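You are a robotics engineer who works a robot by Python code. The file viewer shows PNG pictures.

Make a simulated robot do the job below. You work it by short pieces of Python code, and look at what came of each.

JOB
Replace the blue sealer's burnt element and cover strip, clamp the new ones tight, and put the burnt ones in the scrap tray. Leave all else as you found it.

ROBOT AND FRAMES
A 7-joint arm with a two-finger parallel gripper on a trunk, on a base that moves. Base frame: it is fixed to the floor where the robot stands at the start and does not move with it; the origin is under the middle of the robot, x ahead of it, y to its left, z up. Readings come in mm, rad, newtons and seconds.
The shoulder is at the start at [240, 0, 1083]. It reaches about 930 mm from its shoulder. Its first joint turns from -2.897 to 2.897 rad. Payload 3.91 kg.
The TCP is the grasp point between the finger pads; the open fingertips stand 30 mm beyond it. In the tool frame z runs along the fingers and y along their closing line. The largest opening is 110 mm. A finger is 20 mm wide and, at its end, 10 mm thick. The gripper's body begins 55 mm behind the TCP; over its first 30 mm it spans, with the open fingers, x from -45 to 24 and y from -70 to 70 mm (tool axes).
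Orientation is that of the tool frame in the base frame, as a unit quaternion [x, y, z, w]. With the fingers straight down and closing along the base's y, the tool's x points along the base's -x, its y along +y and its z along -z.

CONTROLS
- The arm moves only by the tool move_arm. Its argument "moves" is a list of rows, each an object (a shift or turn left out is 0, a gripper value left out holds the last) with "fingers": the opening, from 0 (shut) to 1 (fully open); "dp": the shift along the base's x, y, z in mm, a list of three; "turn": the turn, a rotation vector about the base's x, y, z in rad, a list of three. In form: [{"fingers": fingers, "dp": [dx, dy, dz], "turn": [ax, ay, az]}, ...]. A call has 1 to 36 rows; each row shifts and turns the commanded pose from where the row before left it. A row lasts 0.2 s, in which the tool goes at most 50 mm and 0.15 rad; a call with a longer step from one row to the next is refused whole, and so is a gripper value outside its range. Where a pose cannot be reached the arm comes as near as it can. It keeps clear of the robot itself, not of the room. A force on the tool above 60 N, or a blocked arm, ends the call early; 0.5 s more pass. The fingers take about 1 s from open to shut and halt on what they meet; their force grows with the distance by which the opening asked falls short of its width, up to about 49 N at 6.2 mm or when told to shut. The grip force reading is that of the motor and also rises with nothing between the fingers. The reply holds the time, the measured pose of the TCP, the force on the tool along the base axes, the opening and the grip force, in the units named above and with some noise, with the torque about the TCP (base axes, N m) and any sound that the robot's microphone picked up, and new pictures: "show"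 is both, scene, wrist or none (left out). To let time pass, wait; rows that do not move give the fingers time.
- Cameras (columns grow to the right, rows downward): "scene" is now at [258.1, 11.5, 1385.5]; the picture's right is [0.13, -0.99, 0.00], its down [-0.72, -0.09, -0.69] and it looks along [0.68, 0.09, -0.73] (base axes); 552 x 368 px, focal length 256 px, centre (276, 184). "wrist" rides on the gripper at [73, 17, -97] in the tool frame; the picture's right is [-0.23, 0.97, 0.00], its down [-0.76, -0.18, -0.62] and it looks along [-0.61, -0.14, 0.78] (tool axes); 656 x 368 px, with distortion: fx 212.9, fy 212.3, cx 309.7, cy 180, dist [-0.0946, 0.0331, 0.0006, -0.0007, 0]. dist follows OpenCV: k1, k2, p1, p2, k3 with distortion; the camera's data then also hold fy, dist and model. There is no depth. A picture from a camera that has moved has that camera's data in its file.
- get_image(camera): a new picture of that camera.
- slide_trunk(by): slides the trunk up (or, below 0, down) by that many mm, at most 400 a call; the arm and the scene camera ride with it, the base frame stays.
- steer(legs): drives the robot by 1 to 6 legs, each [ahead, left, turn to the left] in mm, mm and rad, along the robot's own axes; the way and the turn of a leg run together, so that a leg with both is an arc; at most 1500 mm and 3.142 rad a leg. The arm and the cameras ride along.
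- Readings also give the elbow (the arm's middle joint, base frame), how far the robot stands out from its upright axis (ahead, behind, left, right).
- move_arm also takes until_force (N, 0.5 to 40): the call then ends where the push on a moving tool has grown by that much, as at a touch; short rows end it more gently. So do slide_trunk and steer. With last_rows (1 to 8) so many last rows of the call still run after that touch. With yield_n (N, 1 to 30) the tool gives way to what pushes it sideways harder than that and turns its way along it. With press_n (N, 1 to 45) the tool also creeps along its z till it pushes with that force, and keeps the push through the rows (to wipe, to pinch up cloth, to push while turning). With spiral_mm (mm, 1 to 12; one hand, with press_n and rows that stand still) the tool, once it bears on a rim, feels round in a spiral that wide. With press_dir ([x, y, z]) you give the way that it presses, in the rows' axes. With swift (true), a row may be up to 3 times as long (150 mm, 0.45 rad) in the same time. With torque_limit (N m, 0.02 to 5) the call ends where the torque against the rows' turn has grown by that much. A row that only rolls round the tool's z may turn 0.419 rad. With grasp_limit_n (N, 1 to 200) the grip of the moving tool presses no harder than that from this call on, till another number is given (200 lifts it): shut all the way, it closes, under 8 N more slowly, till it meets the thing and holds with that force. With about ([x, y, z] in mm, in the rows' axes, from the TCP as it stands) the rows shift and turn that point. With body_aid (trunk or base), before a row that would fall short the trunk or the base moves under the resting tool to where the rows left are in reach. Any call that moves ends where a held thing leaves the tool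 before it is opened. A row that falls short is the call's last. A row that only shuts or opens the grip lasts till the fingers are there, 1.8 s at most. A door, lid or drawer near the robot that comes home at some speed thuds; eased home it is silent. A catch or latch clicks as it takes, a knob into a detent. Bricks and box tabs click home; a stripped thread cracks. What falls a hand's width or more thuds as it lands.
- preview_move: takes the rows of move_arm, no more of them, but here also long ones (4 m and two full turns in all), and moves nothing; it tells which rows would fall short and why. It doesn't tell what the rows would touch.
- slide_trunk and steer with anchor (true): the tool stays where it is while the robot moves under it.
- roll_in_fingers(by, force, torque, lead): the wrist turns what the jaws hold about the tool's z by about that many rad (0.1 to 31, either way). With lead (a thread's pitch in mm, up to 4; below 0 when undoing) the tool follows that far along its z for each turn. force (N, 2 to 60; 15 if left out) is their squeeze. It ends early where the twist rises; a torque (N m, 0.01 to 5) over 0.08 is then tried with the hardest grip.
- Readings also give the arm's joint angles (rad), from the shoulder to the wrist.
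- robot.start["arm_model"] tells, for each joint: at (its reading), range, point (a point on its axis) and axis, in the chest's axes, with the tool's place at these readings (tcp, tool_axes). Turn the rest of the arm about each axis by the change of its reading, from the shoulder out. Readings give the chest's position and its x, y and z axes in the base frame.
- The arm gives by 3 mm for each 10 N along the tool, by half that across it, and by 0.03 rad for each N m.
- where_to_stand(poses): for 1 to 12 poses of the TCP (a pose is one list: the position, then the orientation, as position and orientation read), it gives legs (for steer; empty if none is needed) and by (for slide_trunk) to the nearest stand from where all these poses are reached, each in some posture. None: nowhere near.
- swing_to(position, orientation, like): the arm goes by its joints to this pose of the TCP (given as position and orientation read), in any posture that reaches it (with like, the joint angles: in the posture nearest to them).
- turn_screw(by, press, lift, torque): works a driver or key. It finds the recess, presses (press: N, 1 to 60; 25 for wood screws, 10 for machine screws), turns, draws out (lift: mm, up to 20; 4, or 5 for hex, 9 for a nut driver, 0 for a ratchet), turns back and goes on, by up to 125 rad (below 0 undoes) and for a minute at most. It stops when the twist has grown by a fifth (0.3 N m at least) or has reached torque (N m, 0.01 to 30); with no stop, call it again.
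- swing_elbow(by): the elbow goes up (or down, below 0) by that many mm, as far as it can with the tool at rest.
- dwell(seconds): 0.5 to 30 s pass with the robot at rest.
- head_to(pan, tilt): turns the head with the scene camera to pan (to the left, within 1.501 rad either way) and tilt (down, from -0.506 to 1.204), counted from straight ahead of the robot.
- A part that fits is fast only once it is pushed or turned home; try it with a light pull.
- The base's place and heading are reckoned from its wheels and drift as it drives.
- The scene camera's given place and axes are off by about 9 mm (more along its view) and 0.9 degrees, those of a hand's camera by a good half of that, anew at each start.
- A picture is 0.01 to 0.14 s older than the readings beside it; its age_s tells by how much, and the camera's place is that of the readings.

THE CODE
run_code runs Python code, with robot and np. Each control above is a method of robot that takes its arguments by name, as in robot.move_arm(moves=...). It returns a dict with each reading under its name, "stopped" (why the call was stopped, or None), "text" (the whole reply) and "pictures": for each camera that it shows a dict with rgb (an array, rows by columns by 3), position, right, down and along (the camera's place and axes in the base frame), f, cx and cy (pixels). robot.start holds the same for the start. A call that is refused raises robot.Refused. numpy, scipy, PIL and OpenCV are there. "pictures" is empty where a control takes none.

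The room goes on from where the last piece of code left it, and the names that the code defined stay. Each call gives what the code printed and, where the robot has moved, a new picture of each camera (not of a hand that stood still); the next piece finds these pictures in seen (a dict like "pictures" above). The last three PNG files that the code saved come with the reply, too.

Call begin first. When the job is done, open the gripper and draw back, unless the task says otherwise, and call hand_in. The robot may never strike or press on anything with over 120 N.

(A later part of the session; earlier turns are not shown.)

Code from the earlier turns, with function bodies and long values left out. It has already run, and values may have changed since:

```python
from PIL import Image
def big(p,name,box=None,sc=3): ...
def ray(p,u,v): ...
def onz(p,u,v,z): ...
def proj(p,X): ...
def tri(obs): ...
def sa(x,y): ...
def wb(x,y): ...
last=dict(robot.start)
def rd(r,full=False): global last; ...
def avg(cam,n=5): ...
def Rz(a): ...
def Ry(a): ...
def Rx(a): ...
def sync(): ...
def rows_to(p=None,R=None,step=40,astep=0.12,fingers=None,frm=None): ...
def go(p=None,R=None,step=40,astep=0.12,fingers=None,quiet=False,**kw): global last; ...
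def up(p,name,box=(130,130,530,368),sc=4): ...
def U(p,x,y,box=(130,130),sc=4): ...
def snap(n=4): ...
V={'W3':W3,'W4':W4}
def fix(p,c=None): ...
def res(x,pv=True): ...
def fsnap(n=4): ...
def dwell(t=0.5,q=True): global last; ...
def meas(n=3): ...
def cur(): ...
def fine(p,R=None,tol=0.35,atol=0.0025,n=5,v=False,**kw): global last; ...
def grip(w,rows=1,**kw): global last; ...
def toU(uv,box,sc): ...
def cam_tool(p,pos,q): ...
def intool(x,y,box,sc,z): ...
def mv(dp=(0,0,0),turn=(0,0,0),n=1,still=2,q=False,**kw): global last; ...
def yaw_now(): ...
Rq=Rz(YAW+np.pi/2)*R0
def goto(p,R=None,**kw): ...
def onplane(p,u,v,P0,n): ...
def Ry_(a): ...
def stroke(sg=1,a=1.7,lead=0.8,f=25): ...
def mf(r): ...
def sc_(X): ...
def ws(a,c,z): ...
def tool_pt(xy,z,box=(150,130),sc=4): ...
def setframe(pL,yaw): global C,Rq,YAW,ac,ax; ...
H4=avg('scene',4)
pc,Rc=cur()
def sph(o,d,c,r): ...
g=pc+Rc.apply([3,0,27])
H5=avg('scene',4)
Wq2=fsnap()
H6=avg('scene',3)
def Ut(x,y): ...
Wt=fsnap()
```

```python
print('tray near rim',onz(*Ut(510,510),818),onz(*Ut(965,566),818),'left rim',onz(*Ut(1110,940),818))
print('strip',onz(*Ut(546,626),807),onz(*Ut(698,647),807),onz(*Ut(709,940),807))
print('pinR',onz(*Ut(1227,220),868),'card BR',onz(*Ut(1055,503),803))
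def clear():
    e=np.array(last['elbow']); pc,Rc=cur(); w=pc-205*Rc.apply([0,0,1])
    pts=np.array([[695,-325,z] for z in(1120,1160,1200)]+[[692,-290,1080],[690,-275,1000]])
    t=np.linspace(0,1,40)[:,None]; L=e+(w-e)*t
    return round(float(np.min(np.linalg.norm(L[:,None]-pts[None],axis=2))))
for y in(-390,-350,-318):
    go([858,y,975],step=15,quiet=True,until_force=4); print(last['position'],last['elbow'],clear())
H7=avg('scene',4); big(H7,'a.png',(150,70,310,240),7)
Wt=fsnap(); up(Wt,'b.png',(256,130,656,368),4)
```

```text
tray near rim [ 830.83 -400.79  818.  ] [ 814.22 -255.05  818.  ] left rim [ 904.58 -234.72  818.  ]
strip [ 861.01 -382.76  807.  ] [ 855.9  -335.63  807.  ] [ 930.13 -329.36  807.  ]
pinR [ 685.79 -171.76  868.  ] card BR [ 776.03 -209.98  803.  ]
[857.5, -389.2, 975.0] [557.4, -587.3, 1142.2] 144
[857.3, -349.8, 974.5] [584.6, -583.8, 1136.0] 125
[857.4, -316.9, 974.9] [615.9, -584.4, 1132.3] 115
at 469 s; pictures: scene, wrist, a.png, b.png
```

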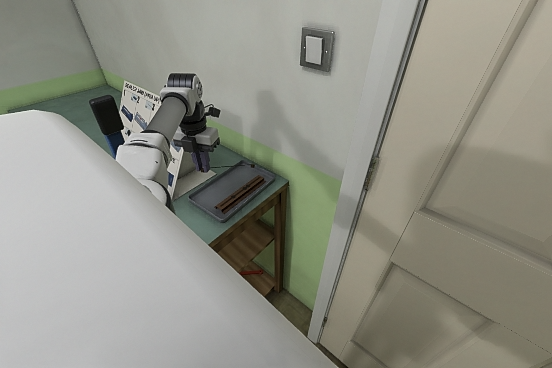

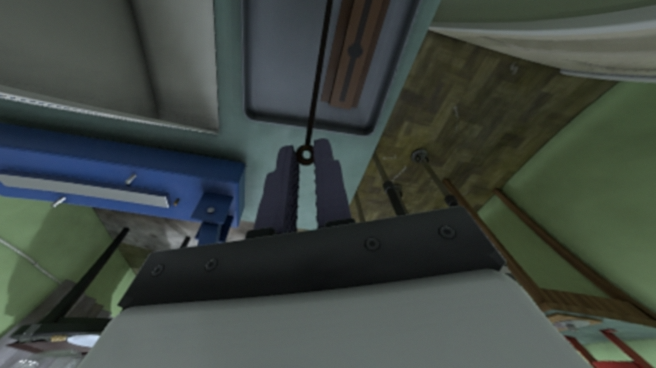

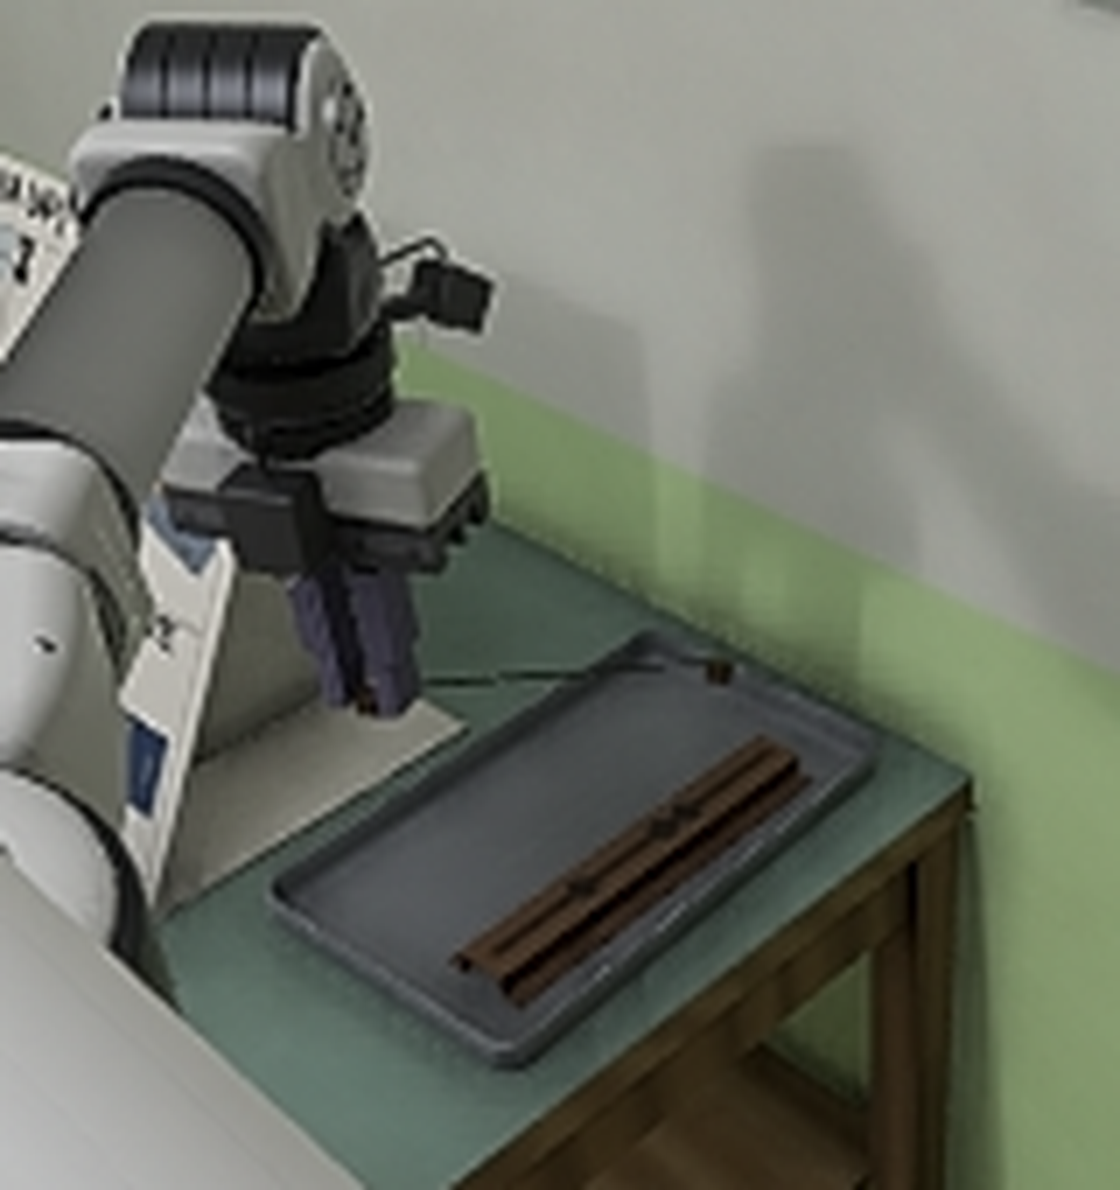

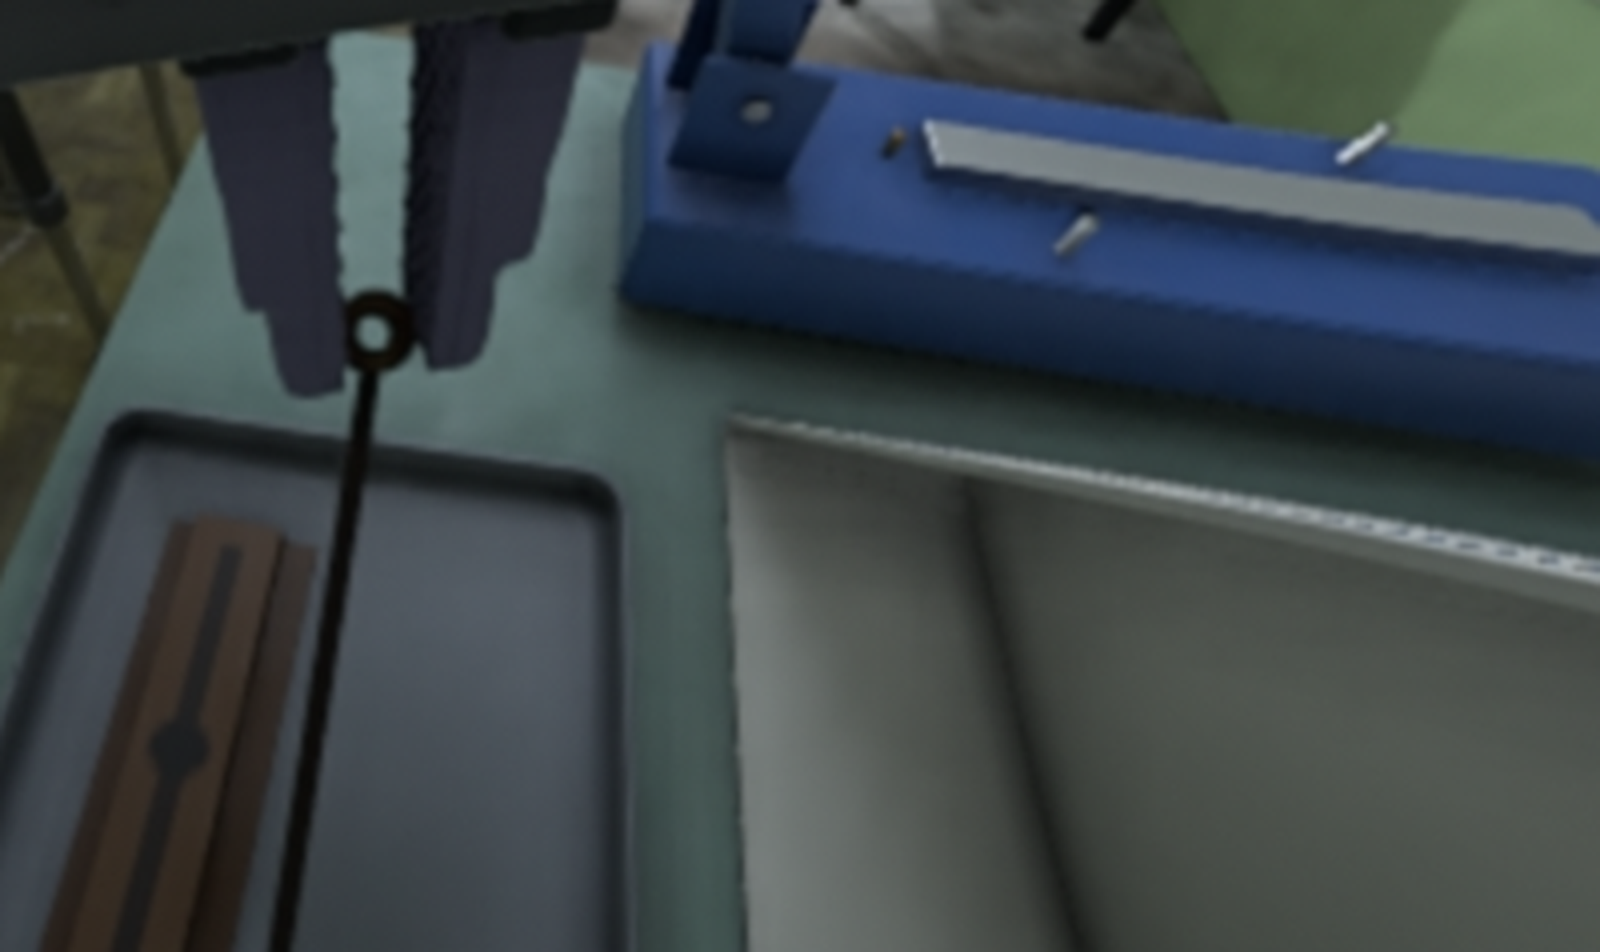

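```python
for z in (945,920,890,865):
    r=go([857,-313,z],step=5,quiet=True,until_force=4); print(last['position'],last['contact_force'],last['ft_torque'],last['grip_width'],clear())
    if r['stopped']: break
H7=avg('scene',4); big(H7,'a.png',(150,100,310,240),7)
Wt=fsnap(); up(Wt,'b.png',(206,130,606,368),3)
```

```text
[856.3, -312.1, 945.4] [-0.4, -0.2, -0.1] [-0.02, 0.01, -0.02] 13.0 114
[856.7, -312.7, 919.5] [0.1, -0.8, -0.1] [-0.01, -0.09, -0.02] 13.0 111
[856.7, -311.0, 889.1] [-0.2, -0.7, 0.0] [0.01, -0.05, 0.0] 13.0 113
[856.7, -313.4, 863.9] [-0.2, 0.3, 0.0] [-0.03, 0.0, -0.02] 13.0 121
at 475 s; pictures: scene, wrist, a.png, b.png
```

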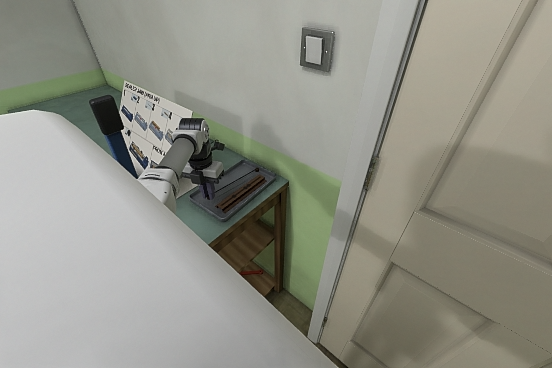

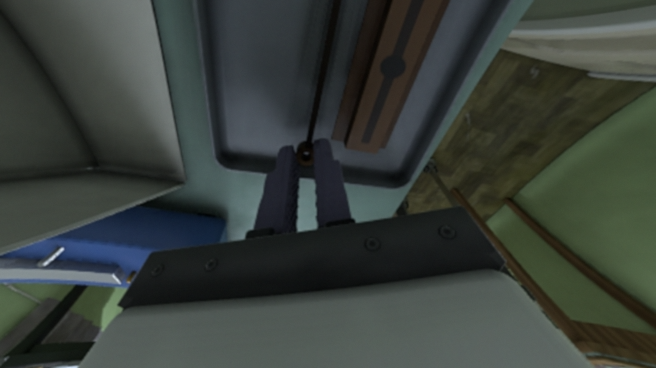

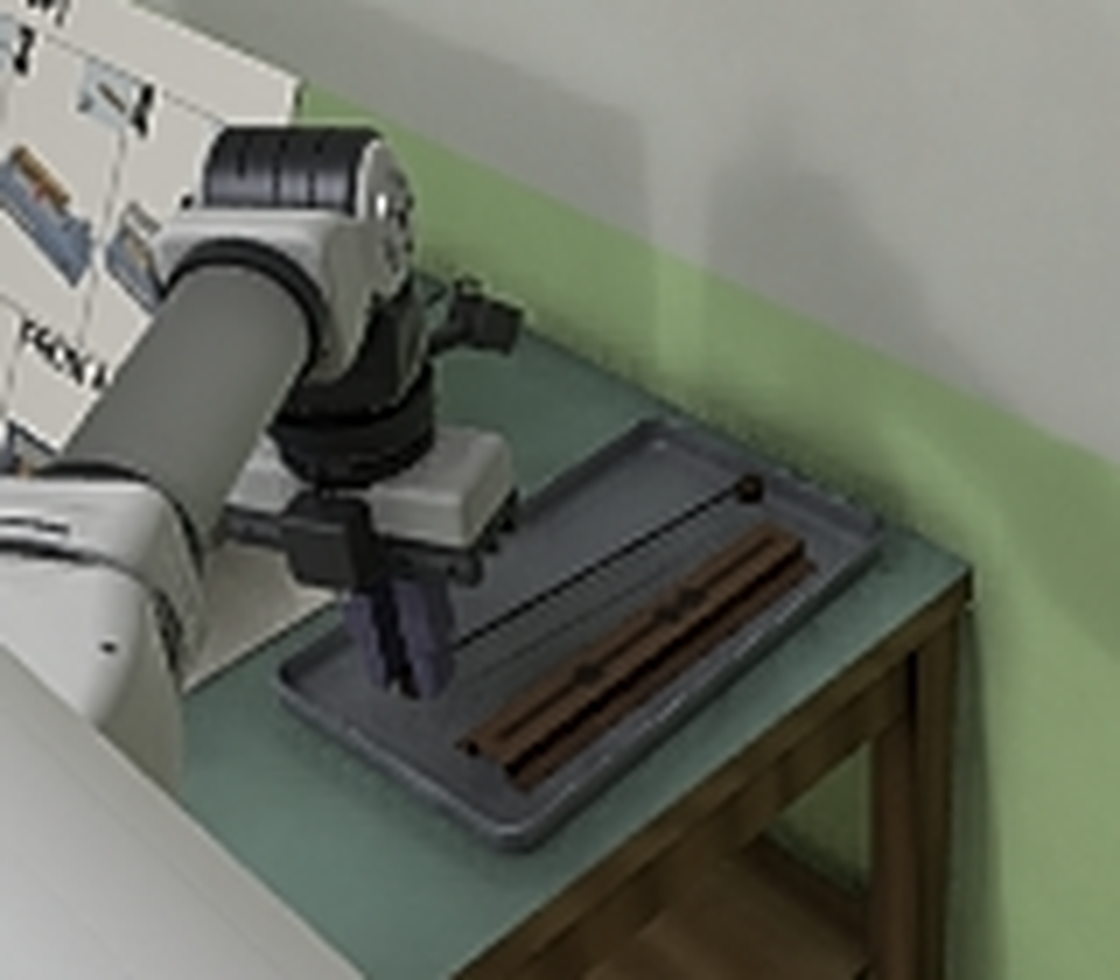

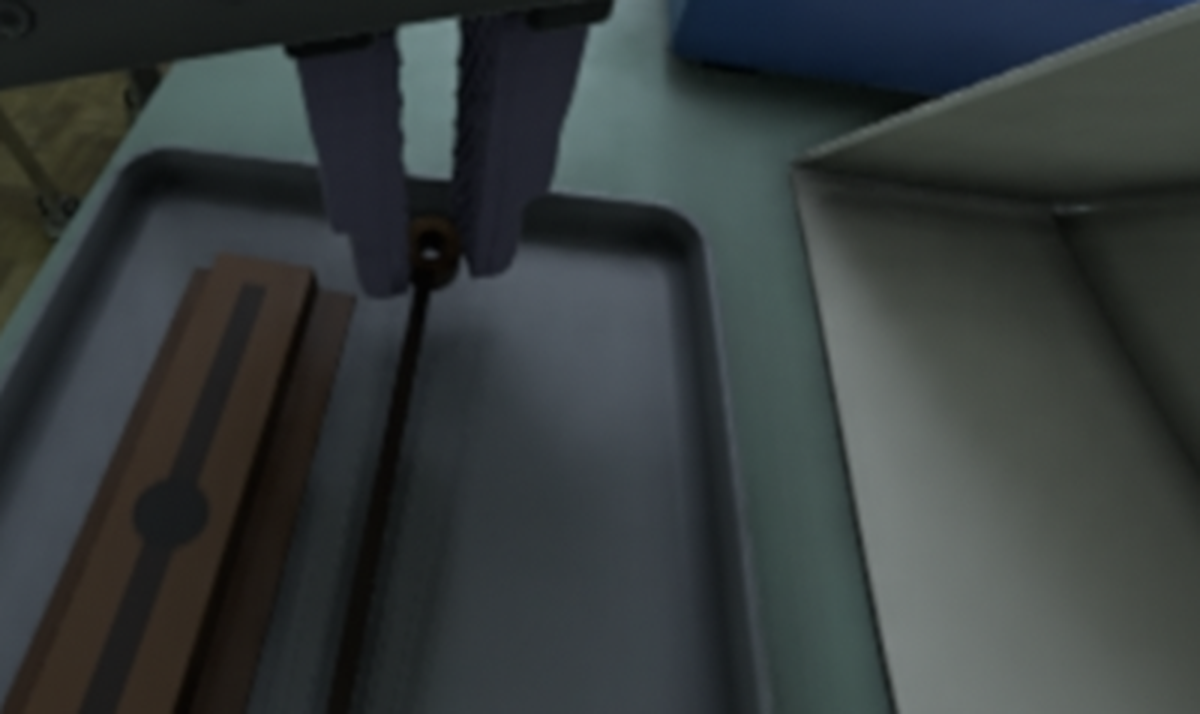

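```python
go([852,-313,858],step=4,quiet=True,until_force=4)
go([852,-313,834],step=2.5,until_force=3)
grip(21,2); mv([0,0,30],n=5,q=True); sync()
go([858,-325,940],step=20,quiet=True); go([862,-440,990],step=25,quiet=True)
H7=avg('scene',4); big(H7,'a.png',(170,140,310,240),8)
Wt=fsnap(); up(Wt,'b.png',(256,130,656,368),3)
```

```text
t 478.9 pos [851.5, -311.5, 839.9] q [0.969, 0.248, 0.0, 0.0] F [-0.7, -1.2, -0.1] T [-0.03, -0.05, -0.02] w 12.9 gf 28.7 stop stopped in row 9: the force on the tool changed by as much as was asked; the commanded pose now lies on the row's line, as far along as the tool got
   > joints allow a turn about the tool's z of: [2.618, -3.142]
   > stopped in row 9: the force on the tool changed by as much as was asked; the commanded pose now lies on the row's line, as far along as the tool got
at 484 s; pictures: scene, wrist, a.png, b.png
```

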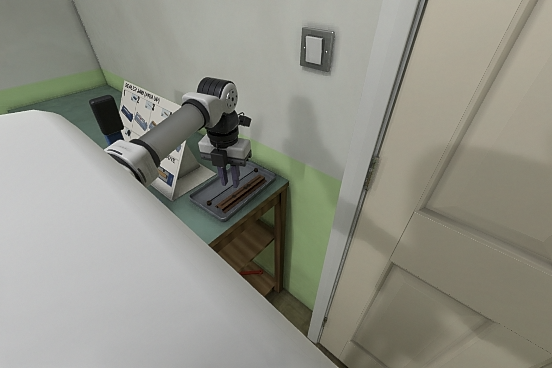

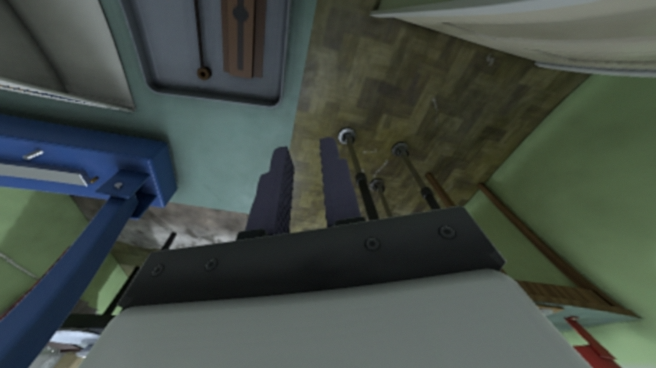

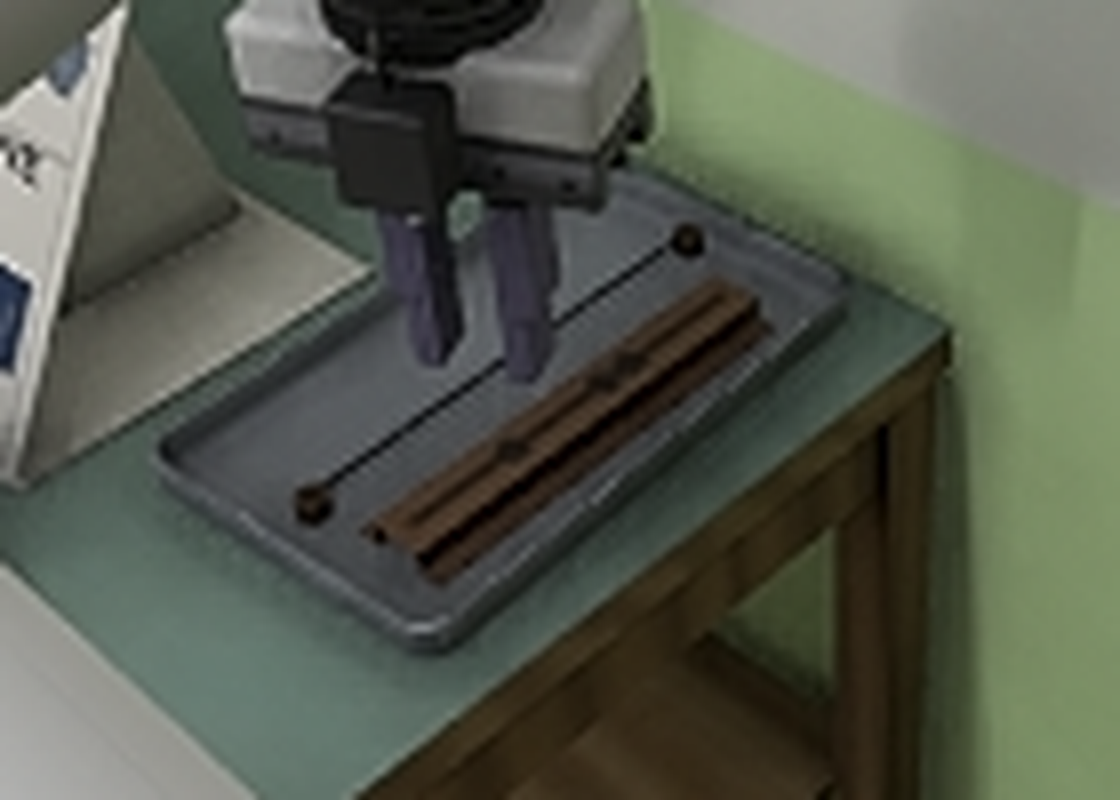

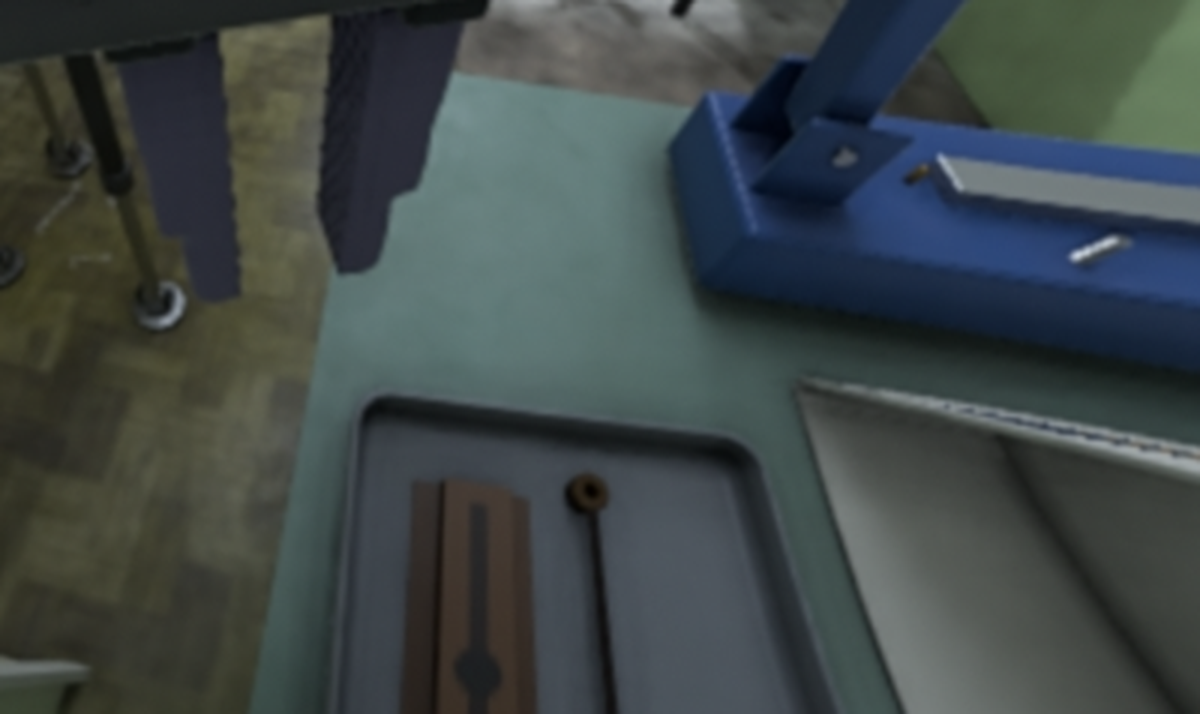

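```python
go([880,-620,1000],Ry_(2.8),step=30,quiet=True)
robot.head_to(pan=0.129,tilt=0.812)
r=rd(robot.steer(legs=[[-350,20,0]])); print(last['robot x, y, heading'],last['elbow'])
sync(); bx,by,bh=last['robot x, y, heading']
go([bx+560,by-20,1000],Rq,quiet=True); print(last['elbow'])
r=rd(robot.steer(legs=[[0,0,-bh],[-bx,230-by,0]])); print(last['robot x, y, heading'],last['elbow'])
bx,by,bh=last['robot x, y, heading']
r=rd(robot.steer(legs=[[125-bx,0,0]])); print(last['robot x, y, heading'],last['elbow'])
sync()
```

```text
t 490.2 pos [527.0, -603.5, 999.1] q [0.985, -0.173, 0.0, -0.002] F [-0.5, 0.2, 1.0] T [-0.02, -0.01, -0.01] w 21.2 gf 0.0 stop None
[-3.0, -927.5, 0.01] [171.9, -578.0, 1157.2]
[404.5, -621.6, 1184.2]
t 503.0 pos [543.8, 234.7, 999.2] q [0.727, -0.686, 0.0, 0.0] F [0.0, 0.1, -0.4] T [-0.01, 0.01, -0.01] w 21.2 gf 0.0 stop None
[-14.6, 256.0, 0.021] [389.6, 562.0, 1184.9]
t 504.6 pos [683.6, 236.1, 999.4] q [0.727, -0.686, 0.0, 0.001] F [-0.2, -0.2, 0.6] T [-0.01, 0.03, -0.05] w 21.2 gf 0.0 stop None
[125.3, 250.6, 0.021] [527.2, 564.7, 1183.5]
at 505 s; pictures: scene, wrist
```

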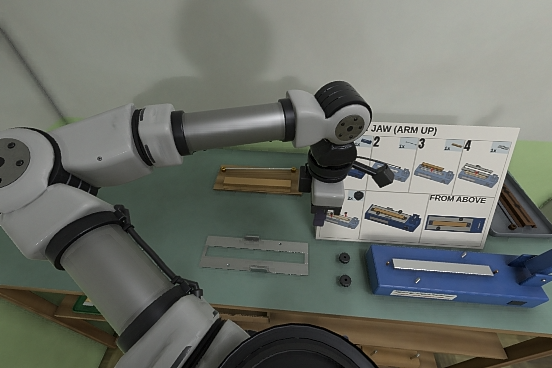

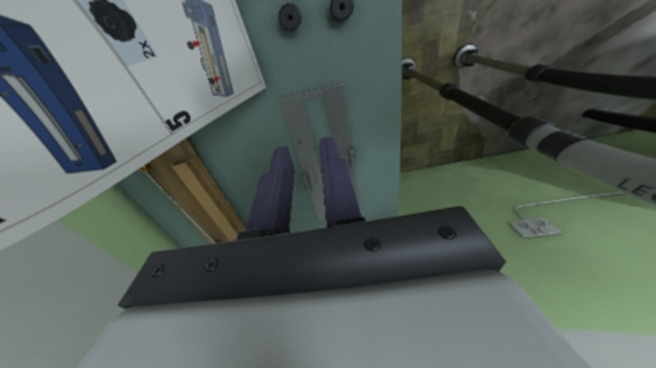

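```python
go([720,400,980],Ry_(1.0),quiet=True,fingers=1); go([900,400,930],Ry_(0.3),quiet=True); print(last['joint angles'],last['elbow'])
V['P1']=snap(); up(V['P1'],'a.png',(130,130,560,330),3.7)
go([950,410,900],Ry_(0.3),quiet=True); V['P2']=snap(); up(V['P2'],'b.png',(100,130,600,368),3.2)
go([950,480,890],Rq,quiet=True); V['P3']=snap(); up(V['P3'],'c.png',(230,130,480,368),5); print(last['joint angles'],last['elbow'])
```

```text
[-1.031, 1.625, 1.497, 1.585, 1.51, 1.646, 2.306] [573.1, 554.6, 1107.5]
[-0.965, 1.597, 1.56, 1.248, 1.548, 1.588, 1.244] [594.7, 540.5, 1088.7]
at 512 s; pictures: scene, wrist, a.png, b.png, c.png
```

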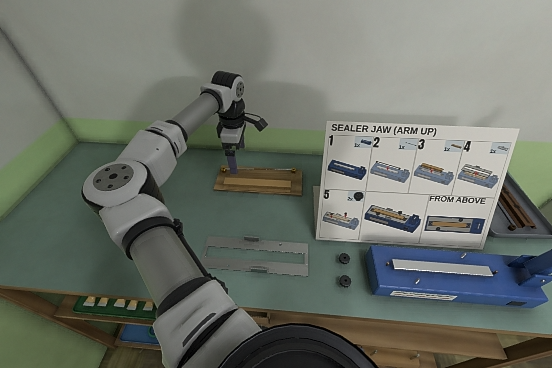

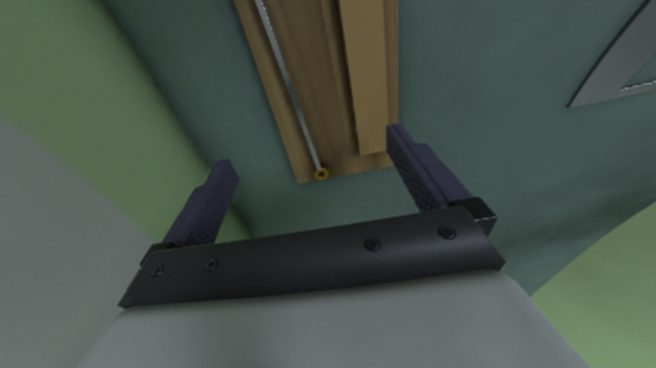

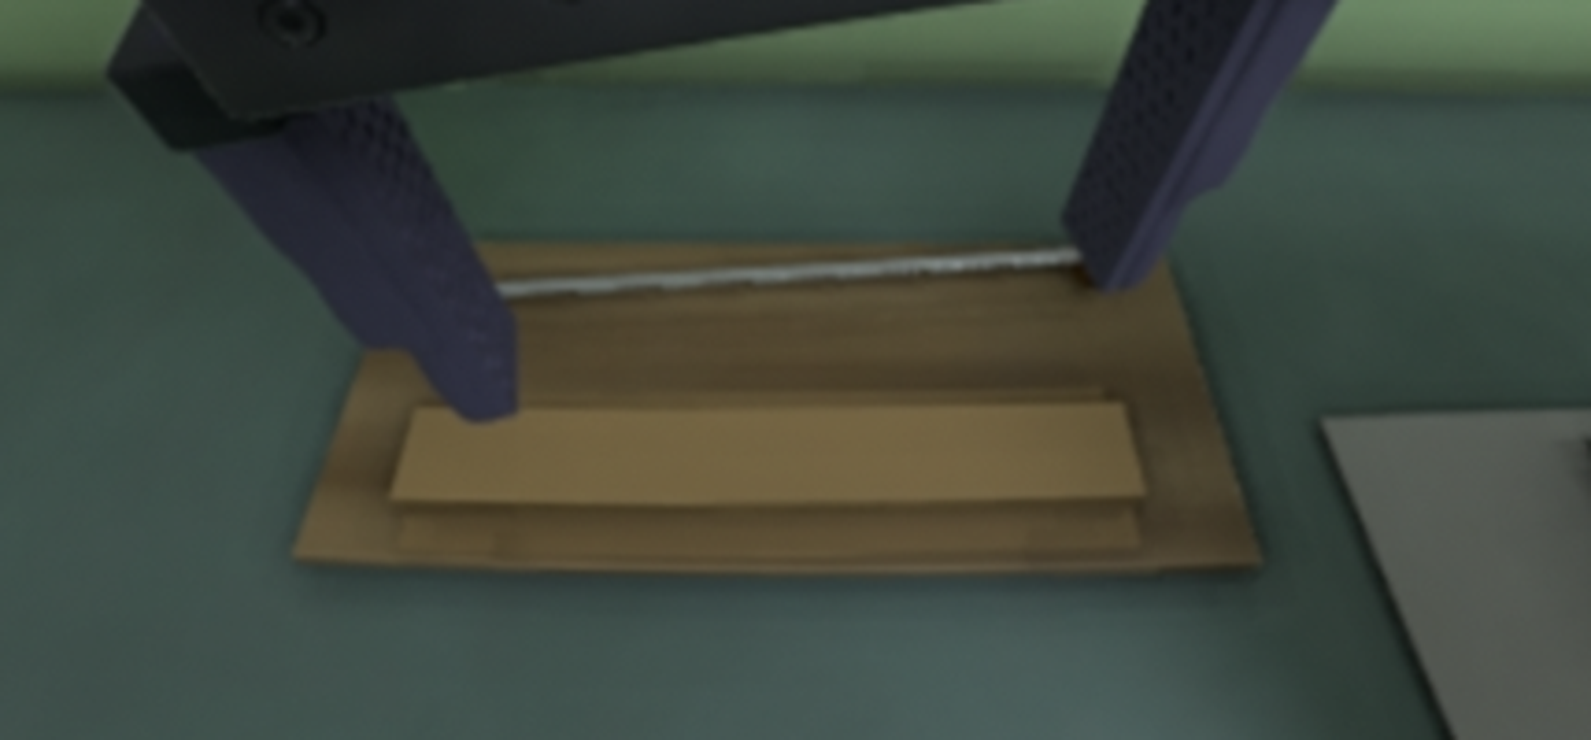

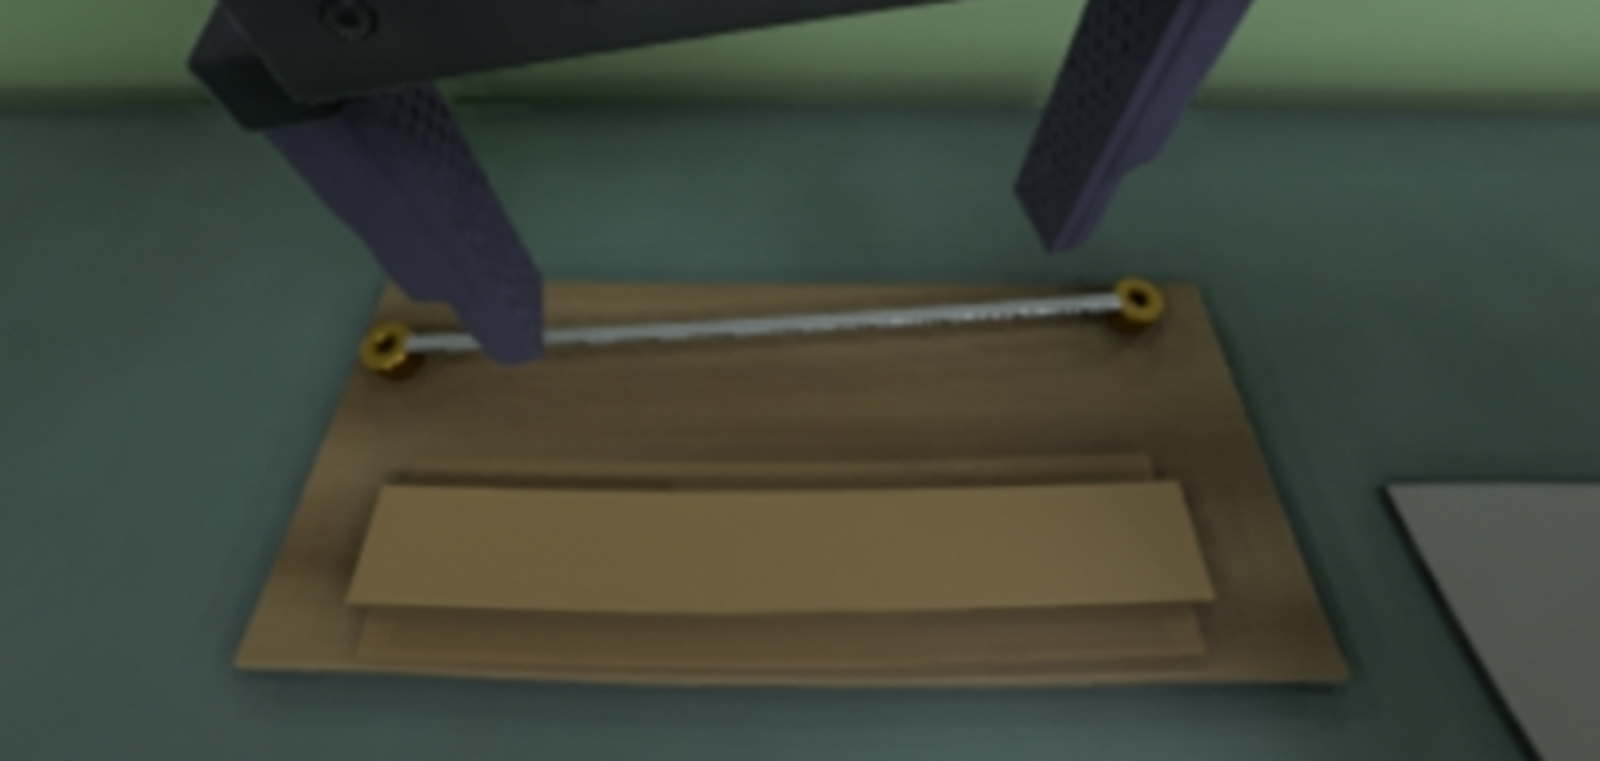

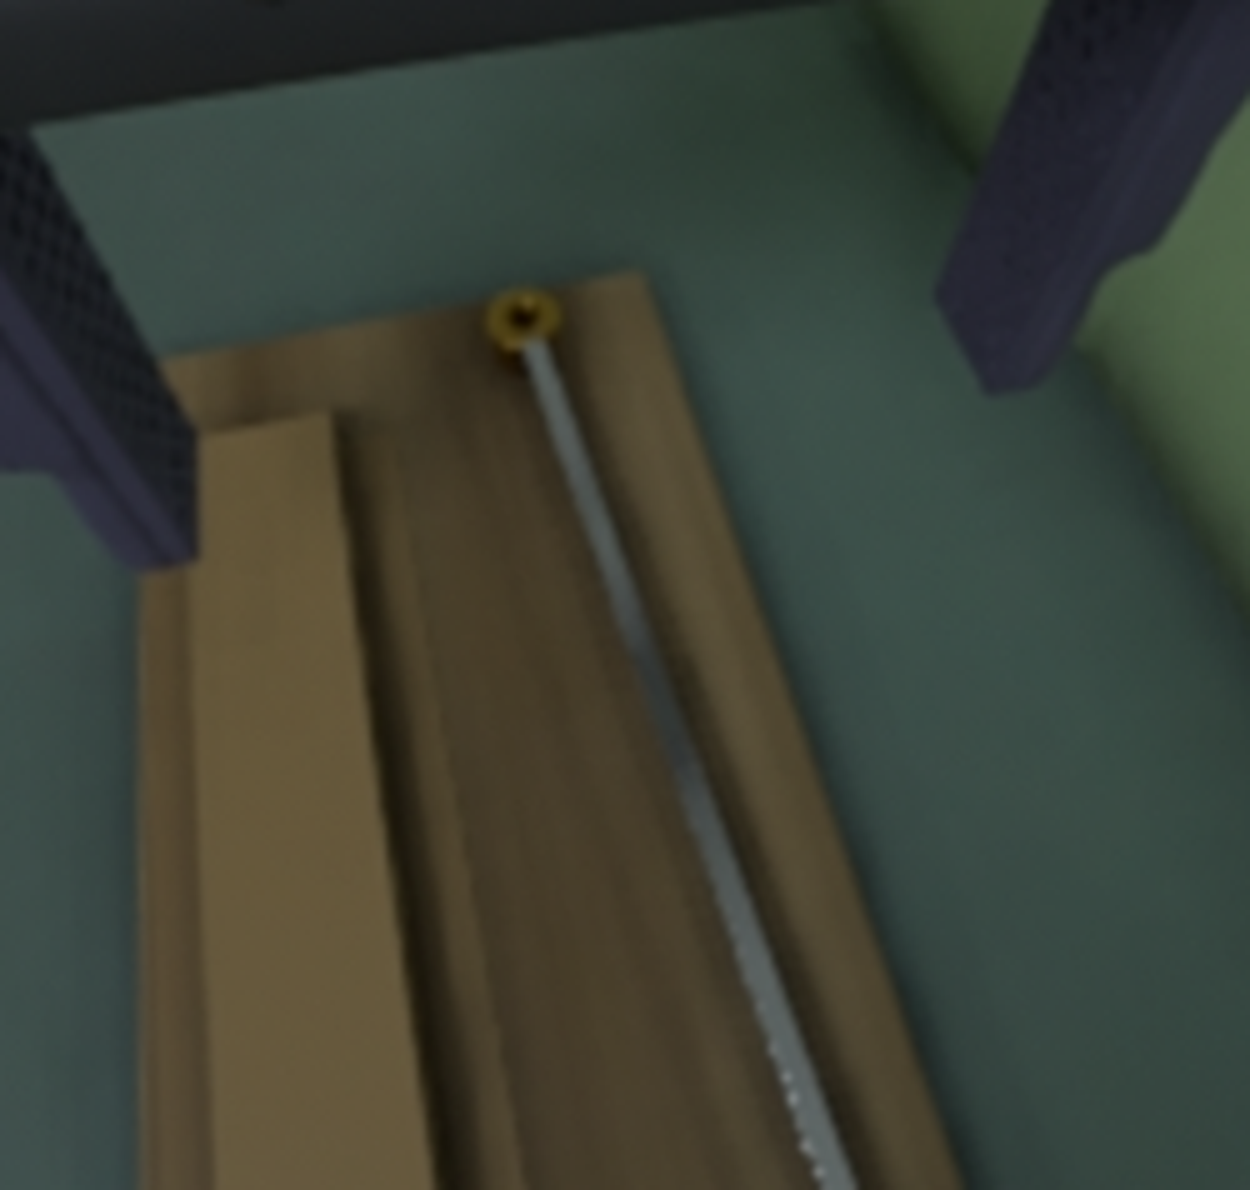

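```python
P1,P2,P3=[fix(V[k]) for k in('P1','P2','P3')]
fL,e=tri([U(P2,385,346,(100,130),3.2),U(P3,523,317,(230,130),5)]); print(fL,e)
for z in (815,817,819):
    a=onz(*U(P2,385,346,(100,130),3.2),z); b=onz(*U(P2,1138,298,(100,130),3.2),z); print(z,a,b,np.linalg.norm(a-b),np.arctan2(b[0]-a[0],a[1]-b[1]), onz(*U(P3,523,317,(230,130),5),z))
zf=817; a=onz(*U(P3,523,317,(230,130),5),zf); b=onz(*U(P3,836,1185,(230,130),5),zf); yawE=np.arctan2(b[0]-a[0],a[1]-b[1]); print(yawE)
stp=[onz(*U(P2,x,y,(100,130),3.2),819) for x,y in((383,486),(1178,482),(1213,599),(347,602))]; print(stp,np.mean(stp,0))
psi=np.pi/2+yawE+0.393; Re=Ry_(psi)
tg=a-Re.apply([5,0,0])
grip(26,0)
go([tg[0],tg[1],880],Re,quiet=True); go([tg[0],tg[1],855],step=6,quiet=True); rd(last)
Wq=fsnap(); up(Wq,'a.png',(290,160,410,290),9)
```

```text
[944.36 529.15 820.2 ] [0.6, 0.6]
815 [946.28 532.04 815.  ] [977.89 303.83 815.  ] 230.39522001115802 0.13764688164331612 [944.76 533.8  815.  ]
817 [945.45 530.66 817.  ] [976.72 304.93 817.  ] 227.89252870023753 0.13764688164331612 [944.64 532.28 817.  ]
819 [944.63 529.29 819.  ] [975.55 306.03 819.  ] 225.389837389317 0.13764688164331568 [944.53 530.77 819.  ]
0.13524392292481993
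[array([906.26, 513.35, 819.  ]), array([921.09, 308.22, 819.  ]), array([894.17, 306.84, 819.  ]), array([879.67, 511.18, 819.  ])] [900.3 409.9 819. ]
t 517.7 pos [941.0, 536.6, 854.7] q [0.868, -0.497, -0.002, -0.001] F [0.0, 1.0, 0.2] T [-0.04, -0.03, -0.01] w 25.9 gf 0.1 stop None
   > joints allow a turn about the tool's z of: [2.094, -3.84]
at 518 s; pictures: scene, wrist, a.png
```

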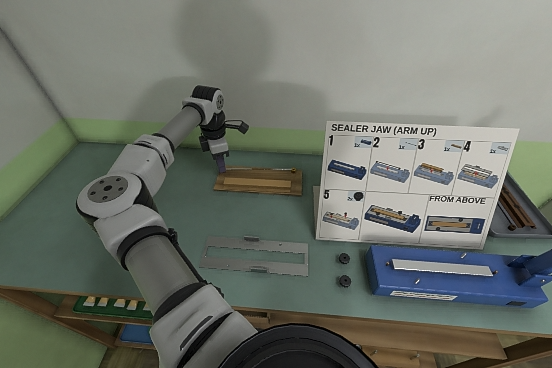

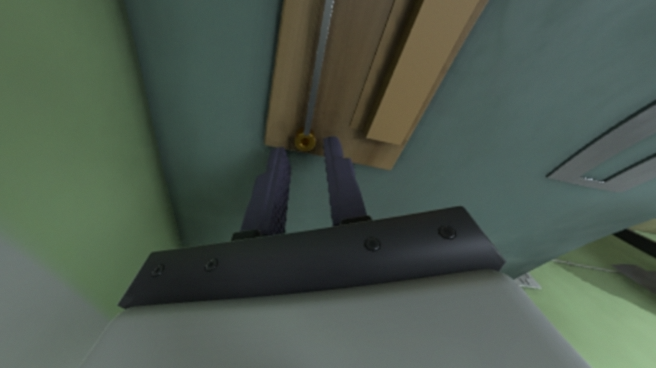

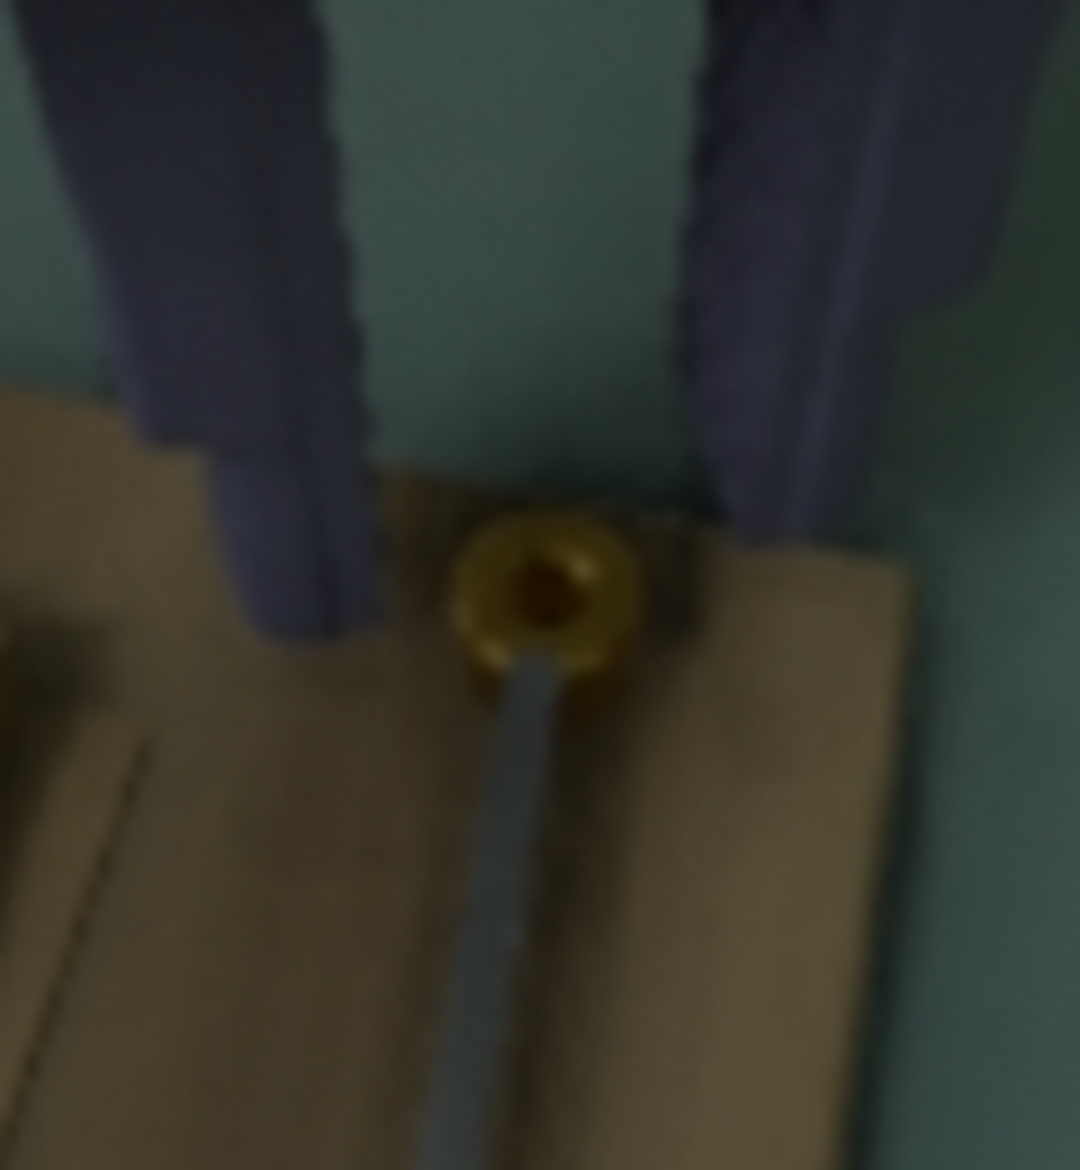

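```python
e=intool(547,592,(290,160),9,33.2); e2=intool(455,1165,(290,160),9,33.2); print(e,e2,np.arctan2(e2[1]-e[1],e2[0]-e[0]))
d=cur()[1].apply([e[0]-5.5,e[1]-0.3,0]); print(d)
mv([d[0],d[1],-6],n=2,q=True)
r=mv([0,0,-14],n=10,still=0,until_force=2.5)
Wq=fsnap(); up(Wq,'a.png',(290,160,410,290),9)
```

```text
[ 9.12  1.77 33.2 ] [47.83 17.56 33.2 ] 0.3873783242822125
[ 0.56 -3.87 -0.02]
t 521.2 pos [942.0, 532.1, 837.0] q [0.868, -0.497, -0.002, -0.001] F [-0.1, 0.2, -0.9] T [-0.01, -0.01, 0.03] w 25.9 gf 0.1 stop stopped in row 10: the force on the tool changed by as much as was asked; the commanded pose now lies on the row's line, as far along as the tool got
   > joints allow a turn about the tool's z of: [2.094, -3.84]
   > stopped in row 10: the force on the tool changed by as much as was asked; the commanded pose now lies on the row's line, as far along as the tool got
at 521 s; pictures: scene, wrist, a.png
```

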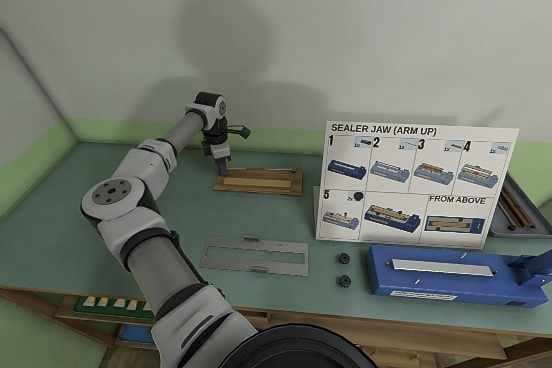

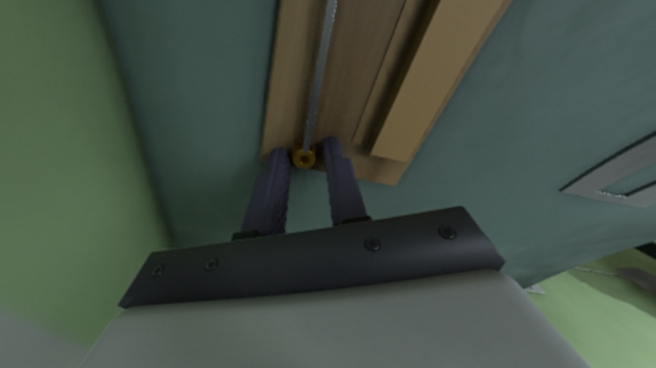

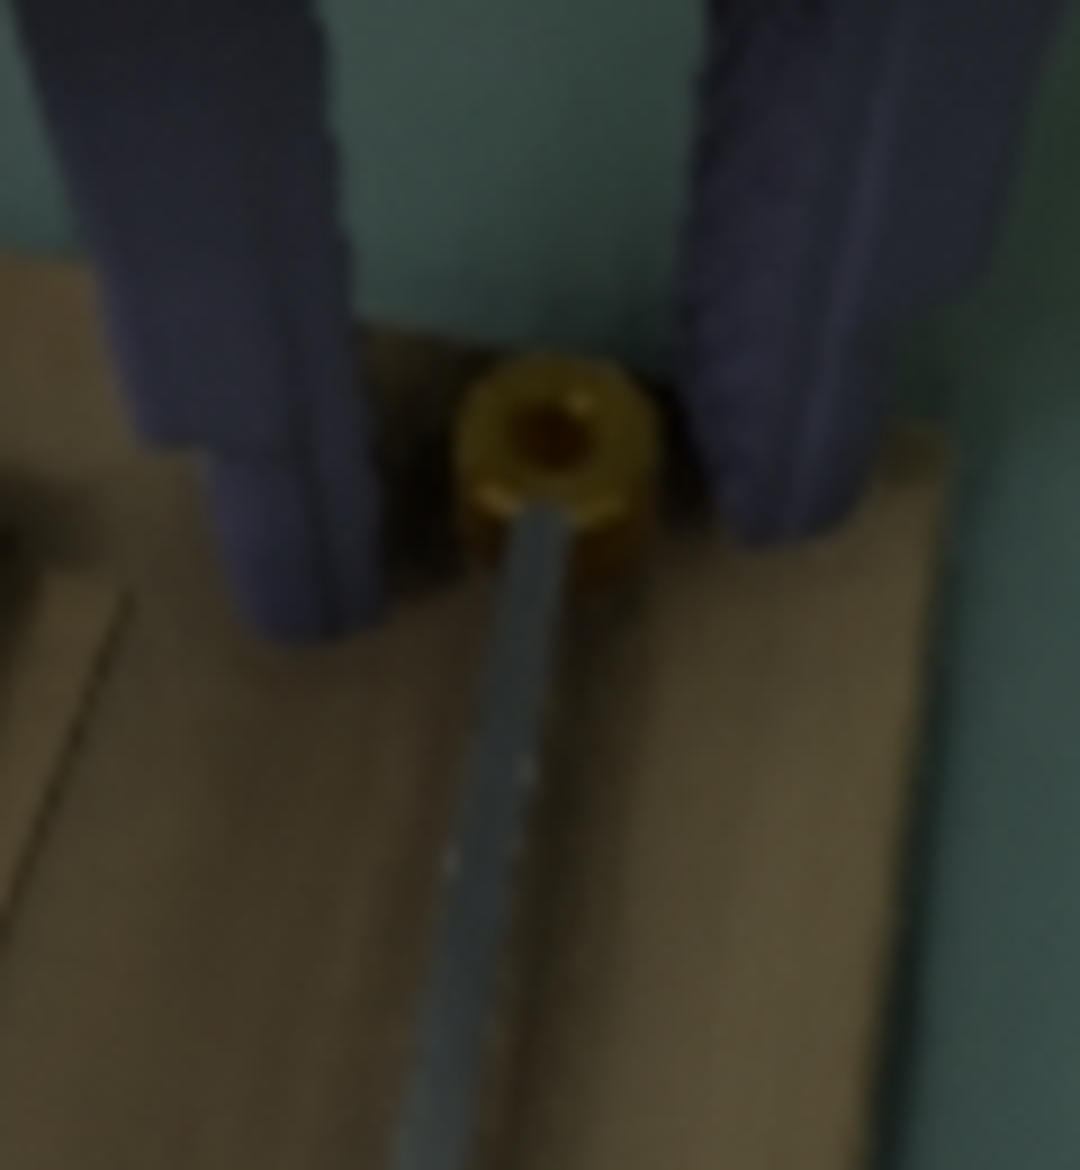

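```python
for z in (16,18,20,22):
    c_=intool(552,437,(290,160),9,z); l=intool(455,445,(290,160),9,z); r_=intool(660,445,(290,160),9,z)
    print(z,c_,np.linalg.norm(l-r_))
print('bottom front',intool(560,597,(290,160),9,30))
print(tri([U(Wq,552,437,(290,160),9),U(P2,385,346,(100,130),3.2),U(P3,523,317,(230,130),5)]))
```

```text
16 [ 6.39  0.93 16.  ] 14.224779356152396
18 [ 5.13  0.58 18.  ] 14.478317953869341
20 [ 3.88  0.23 20.  ] 14.73185655158629
22 [ 2.63 -0.12 22.  ] 14.985395149303239
bottom front [11.42  1.4  30.  ]
(array([944.33, 528.87, 820.29]), [0.4, 0.4, 0.7])
at 521 s; pictures: none, as the robot has not moved
```

```python
d=cur()[1].apply([-0.8,0,0]); mv([d[0],d[1],1.8],q=True)
rd(grip(0,3,grasp_limit_n=10)); rd(grip(0,3,grasp_limit_n=200))
Wa=fsnap(6); el_pick=cur()
mv([0,0,25],n=8)
Wb=fsnap(6); Sa=avg('scene',4)
dwell(10,False)
Wc=fsnap(6); Sb=avg('scene',4)
def crop(p,box,sc,flip=True):
    a=p['rgb'][::-1,::-1] if flip else p['rgb']
    im=Image.fromarray(np.ascontiguousarray(a)).crop(box); return np.array(im.resize((int(im.width*sc),int(im.height*sc)),Image.LANCZOS))
Image.fromarray(np.hstack([crop(w,(300,170,390,368),5) for w in(Wa,Wb,Wc)])).save('a.png')
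Image.fromarray(np.vstack([crop(w,(200,140,320,200),8,False) for w in(Sa,Sb)])).save('b.png')
```

```text
t 524.5 pos [942.1, 533.6, 839.7] q [0.867, -0.498, -0.003, -0.001] F [0.0, -0.3, -0.3] T [-0.02, 0.0, 0.02] w 13.4 gf 12.5 stop None
   > mean force: [-0.01, 0.14, -0.11]
   > joints allow a turn about the tool's z of: [2.094, -3.84]
t 525.4 pos [942.1, 533.6, 839.7] q [0.867, -0.498, -0.003, -0.001] F [-0.2, -0.2, 0.1] T [0.01, 0.02, -0.01] w 12.5 gf 49.1 stop None
   > mean force: [-0.13, -0.29, 0.01]
   > joints allow a turn about the tool's z of: [2.094, -3.84]
t 527.5 pos [939.9, 533.8, 866.6] q [0.867, -0.498, -0.003, -0.001] F [-0.6, -1.1, -0.4] T [0.06, 0.0, -0.01] w 12.5 gf 49.3 stop None
   > mean force: [-0.14, -0.23, -0.06]
   > joints allow a turn about the tool's z of: [2.094, -3.84]
t 537.5 pos [940.0, 533.8, 866.4] q [0.867, -0.498, -0.003, -0.001] F [0.1, 0.8, -0.8] T [0.04, -0.06, 0.02] w 12.5 gf 48.7 stop None
   > mean force: [0.06, 0.1, -0.28]
at 538 s; pictures: scene, wrist, a.png, b.png
```

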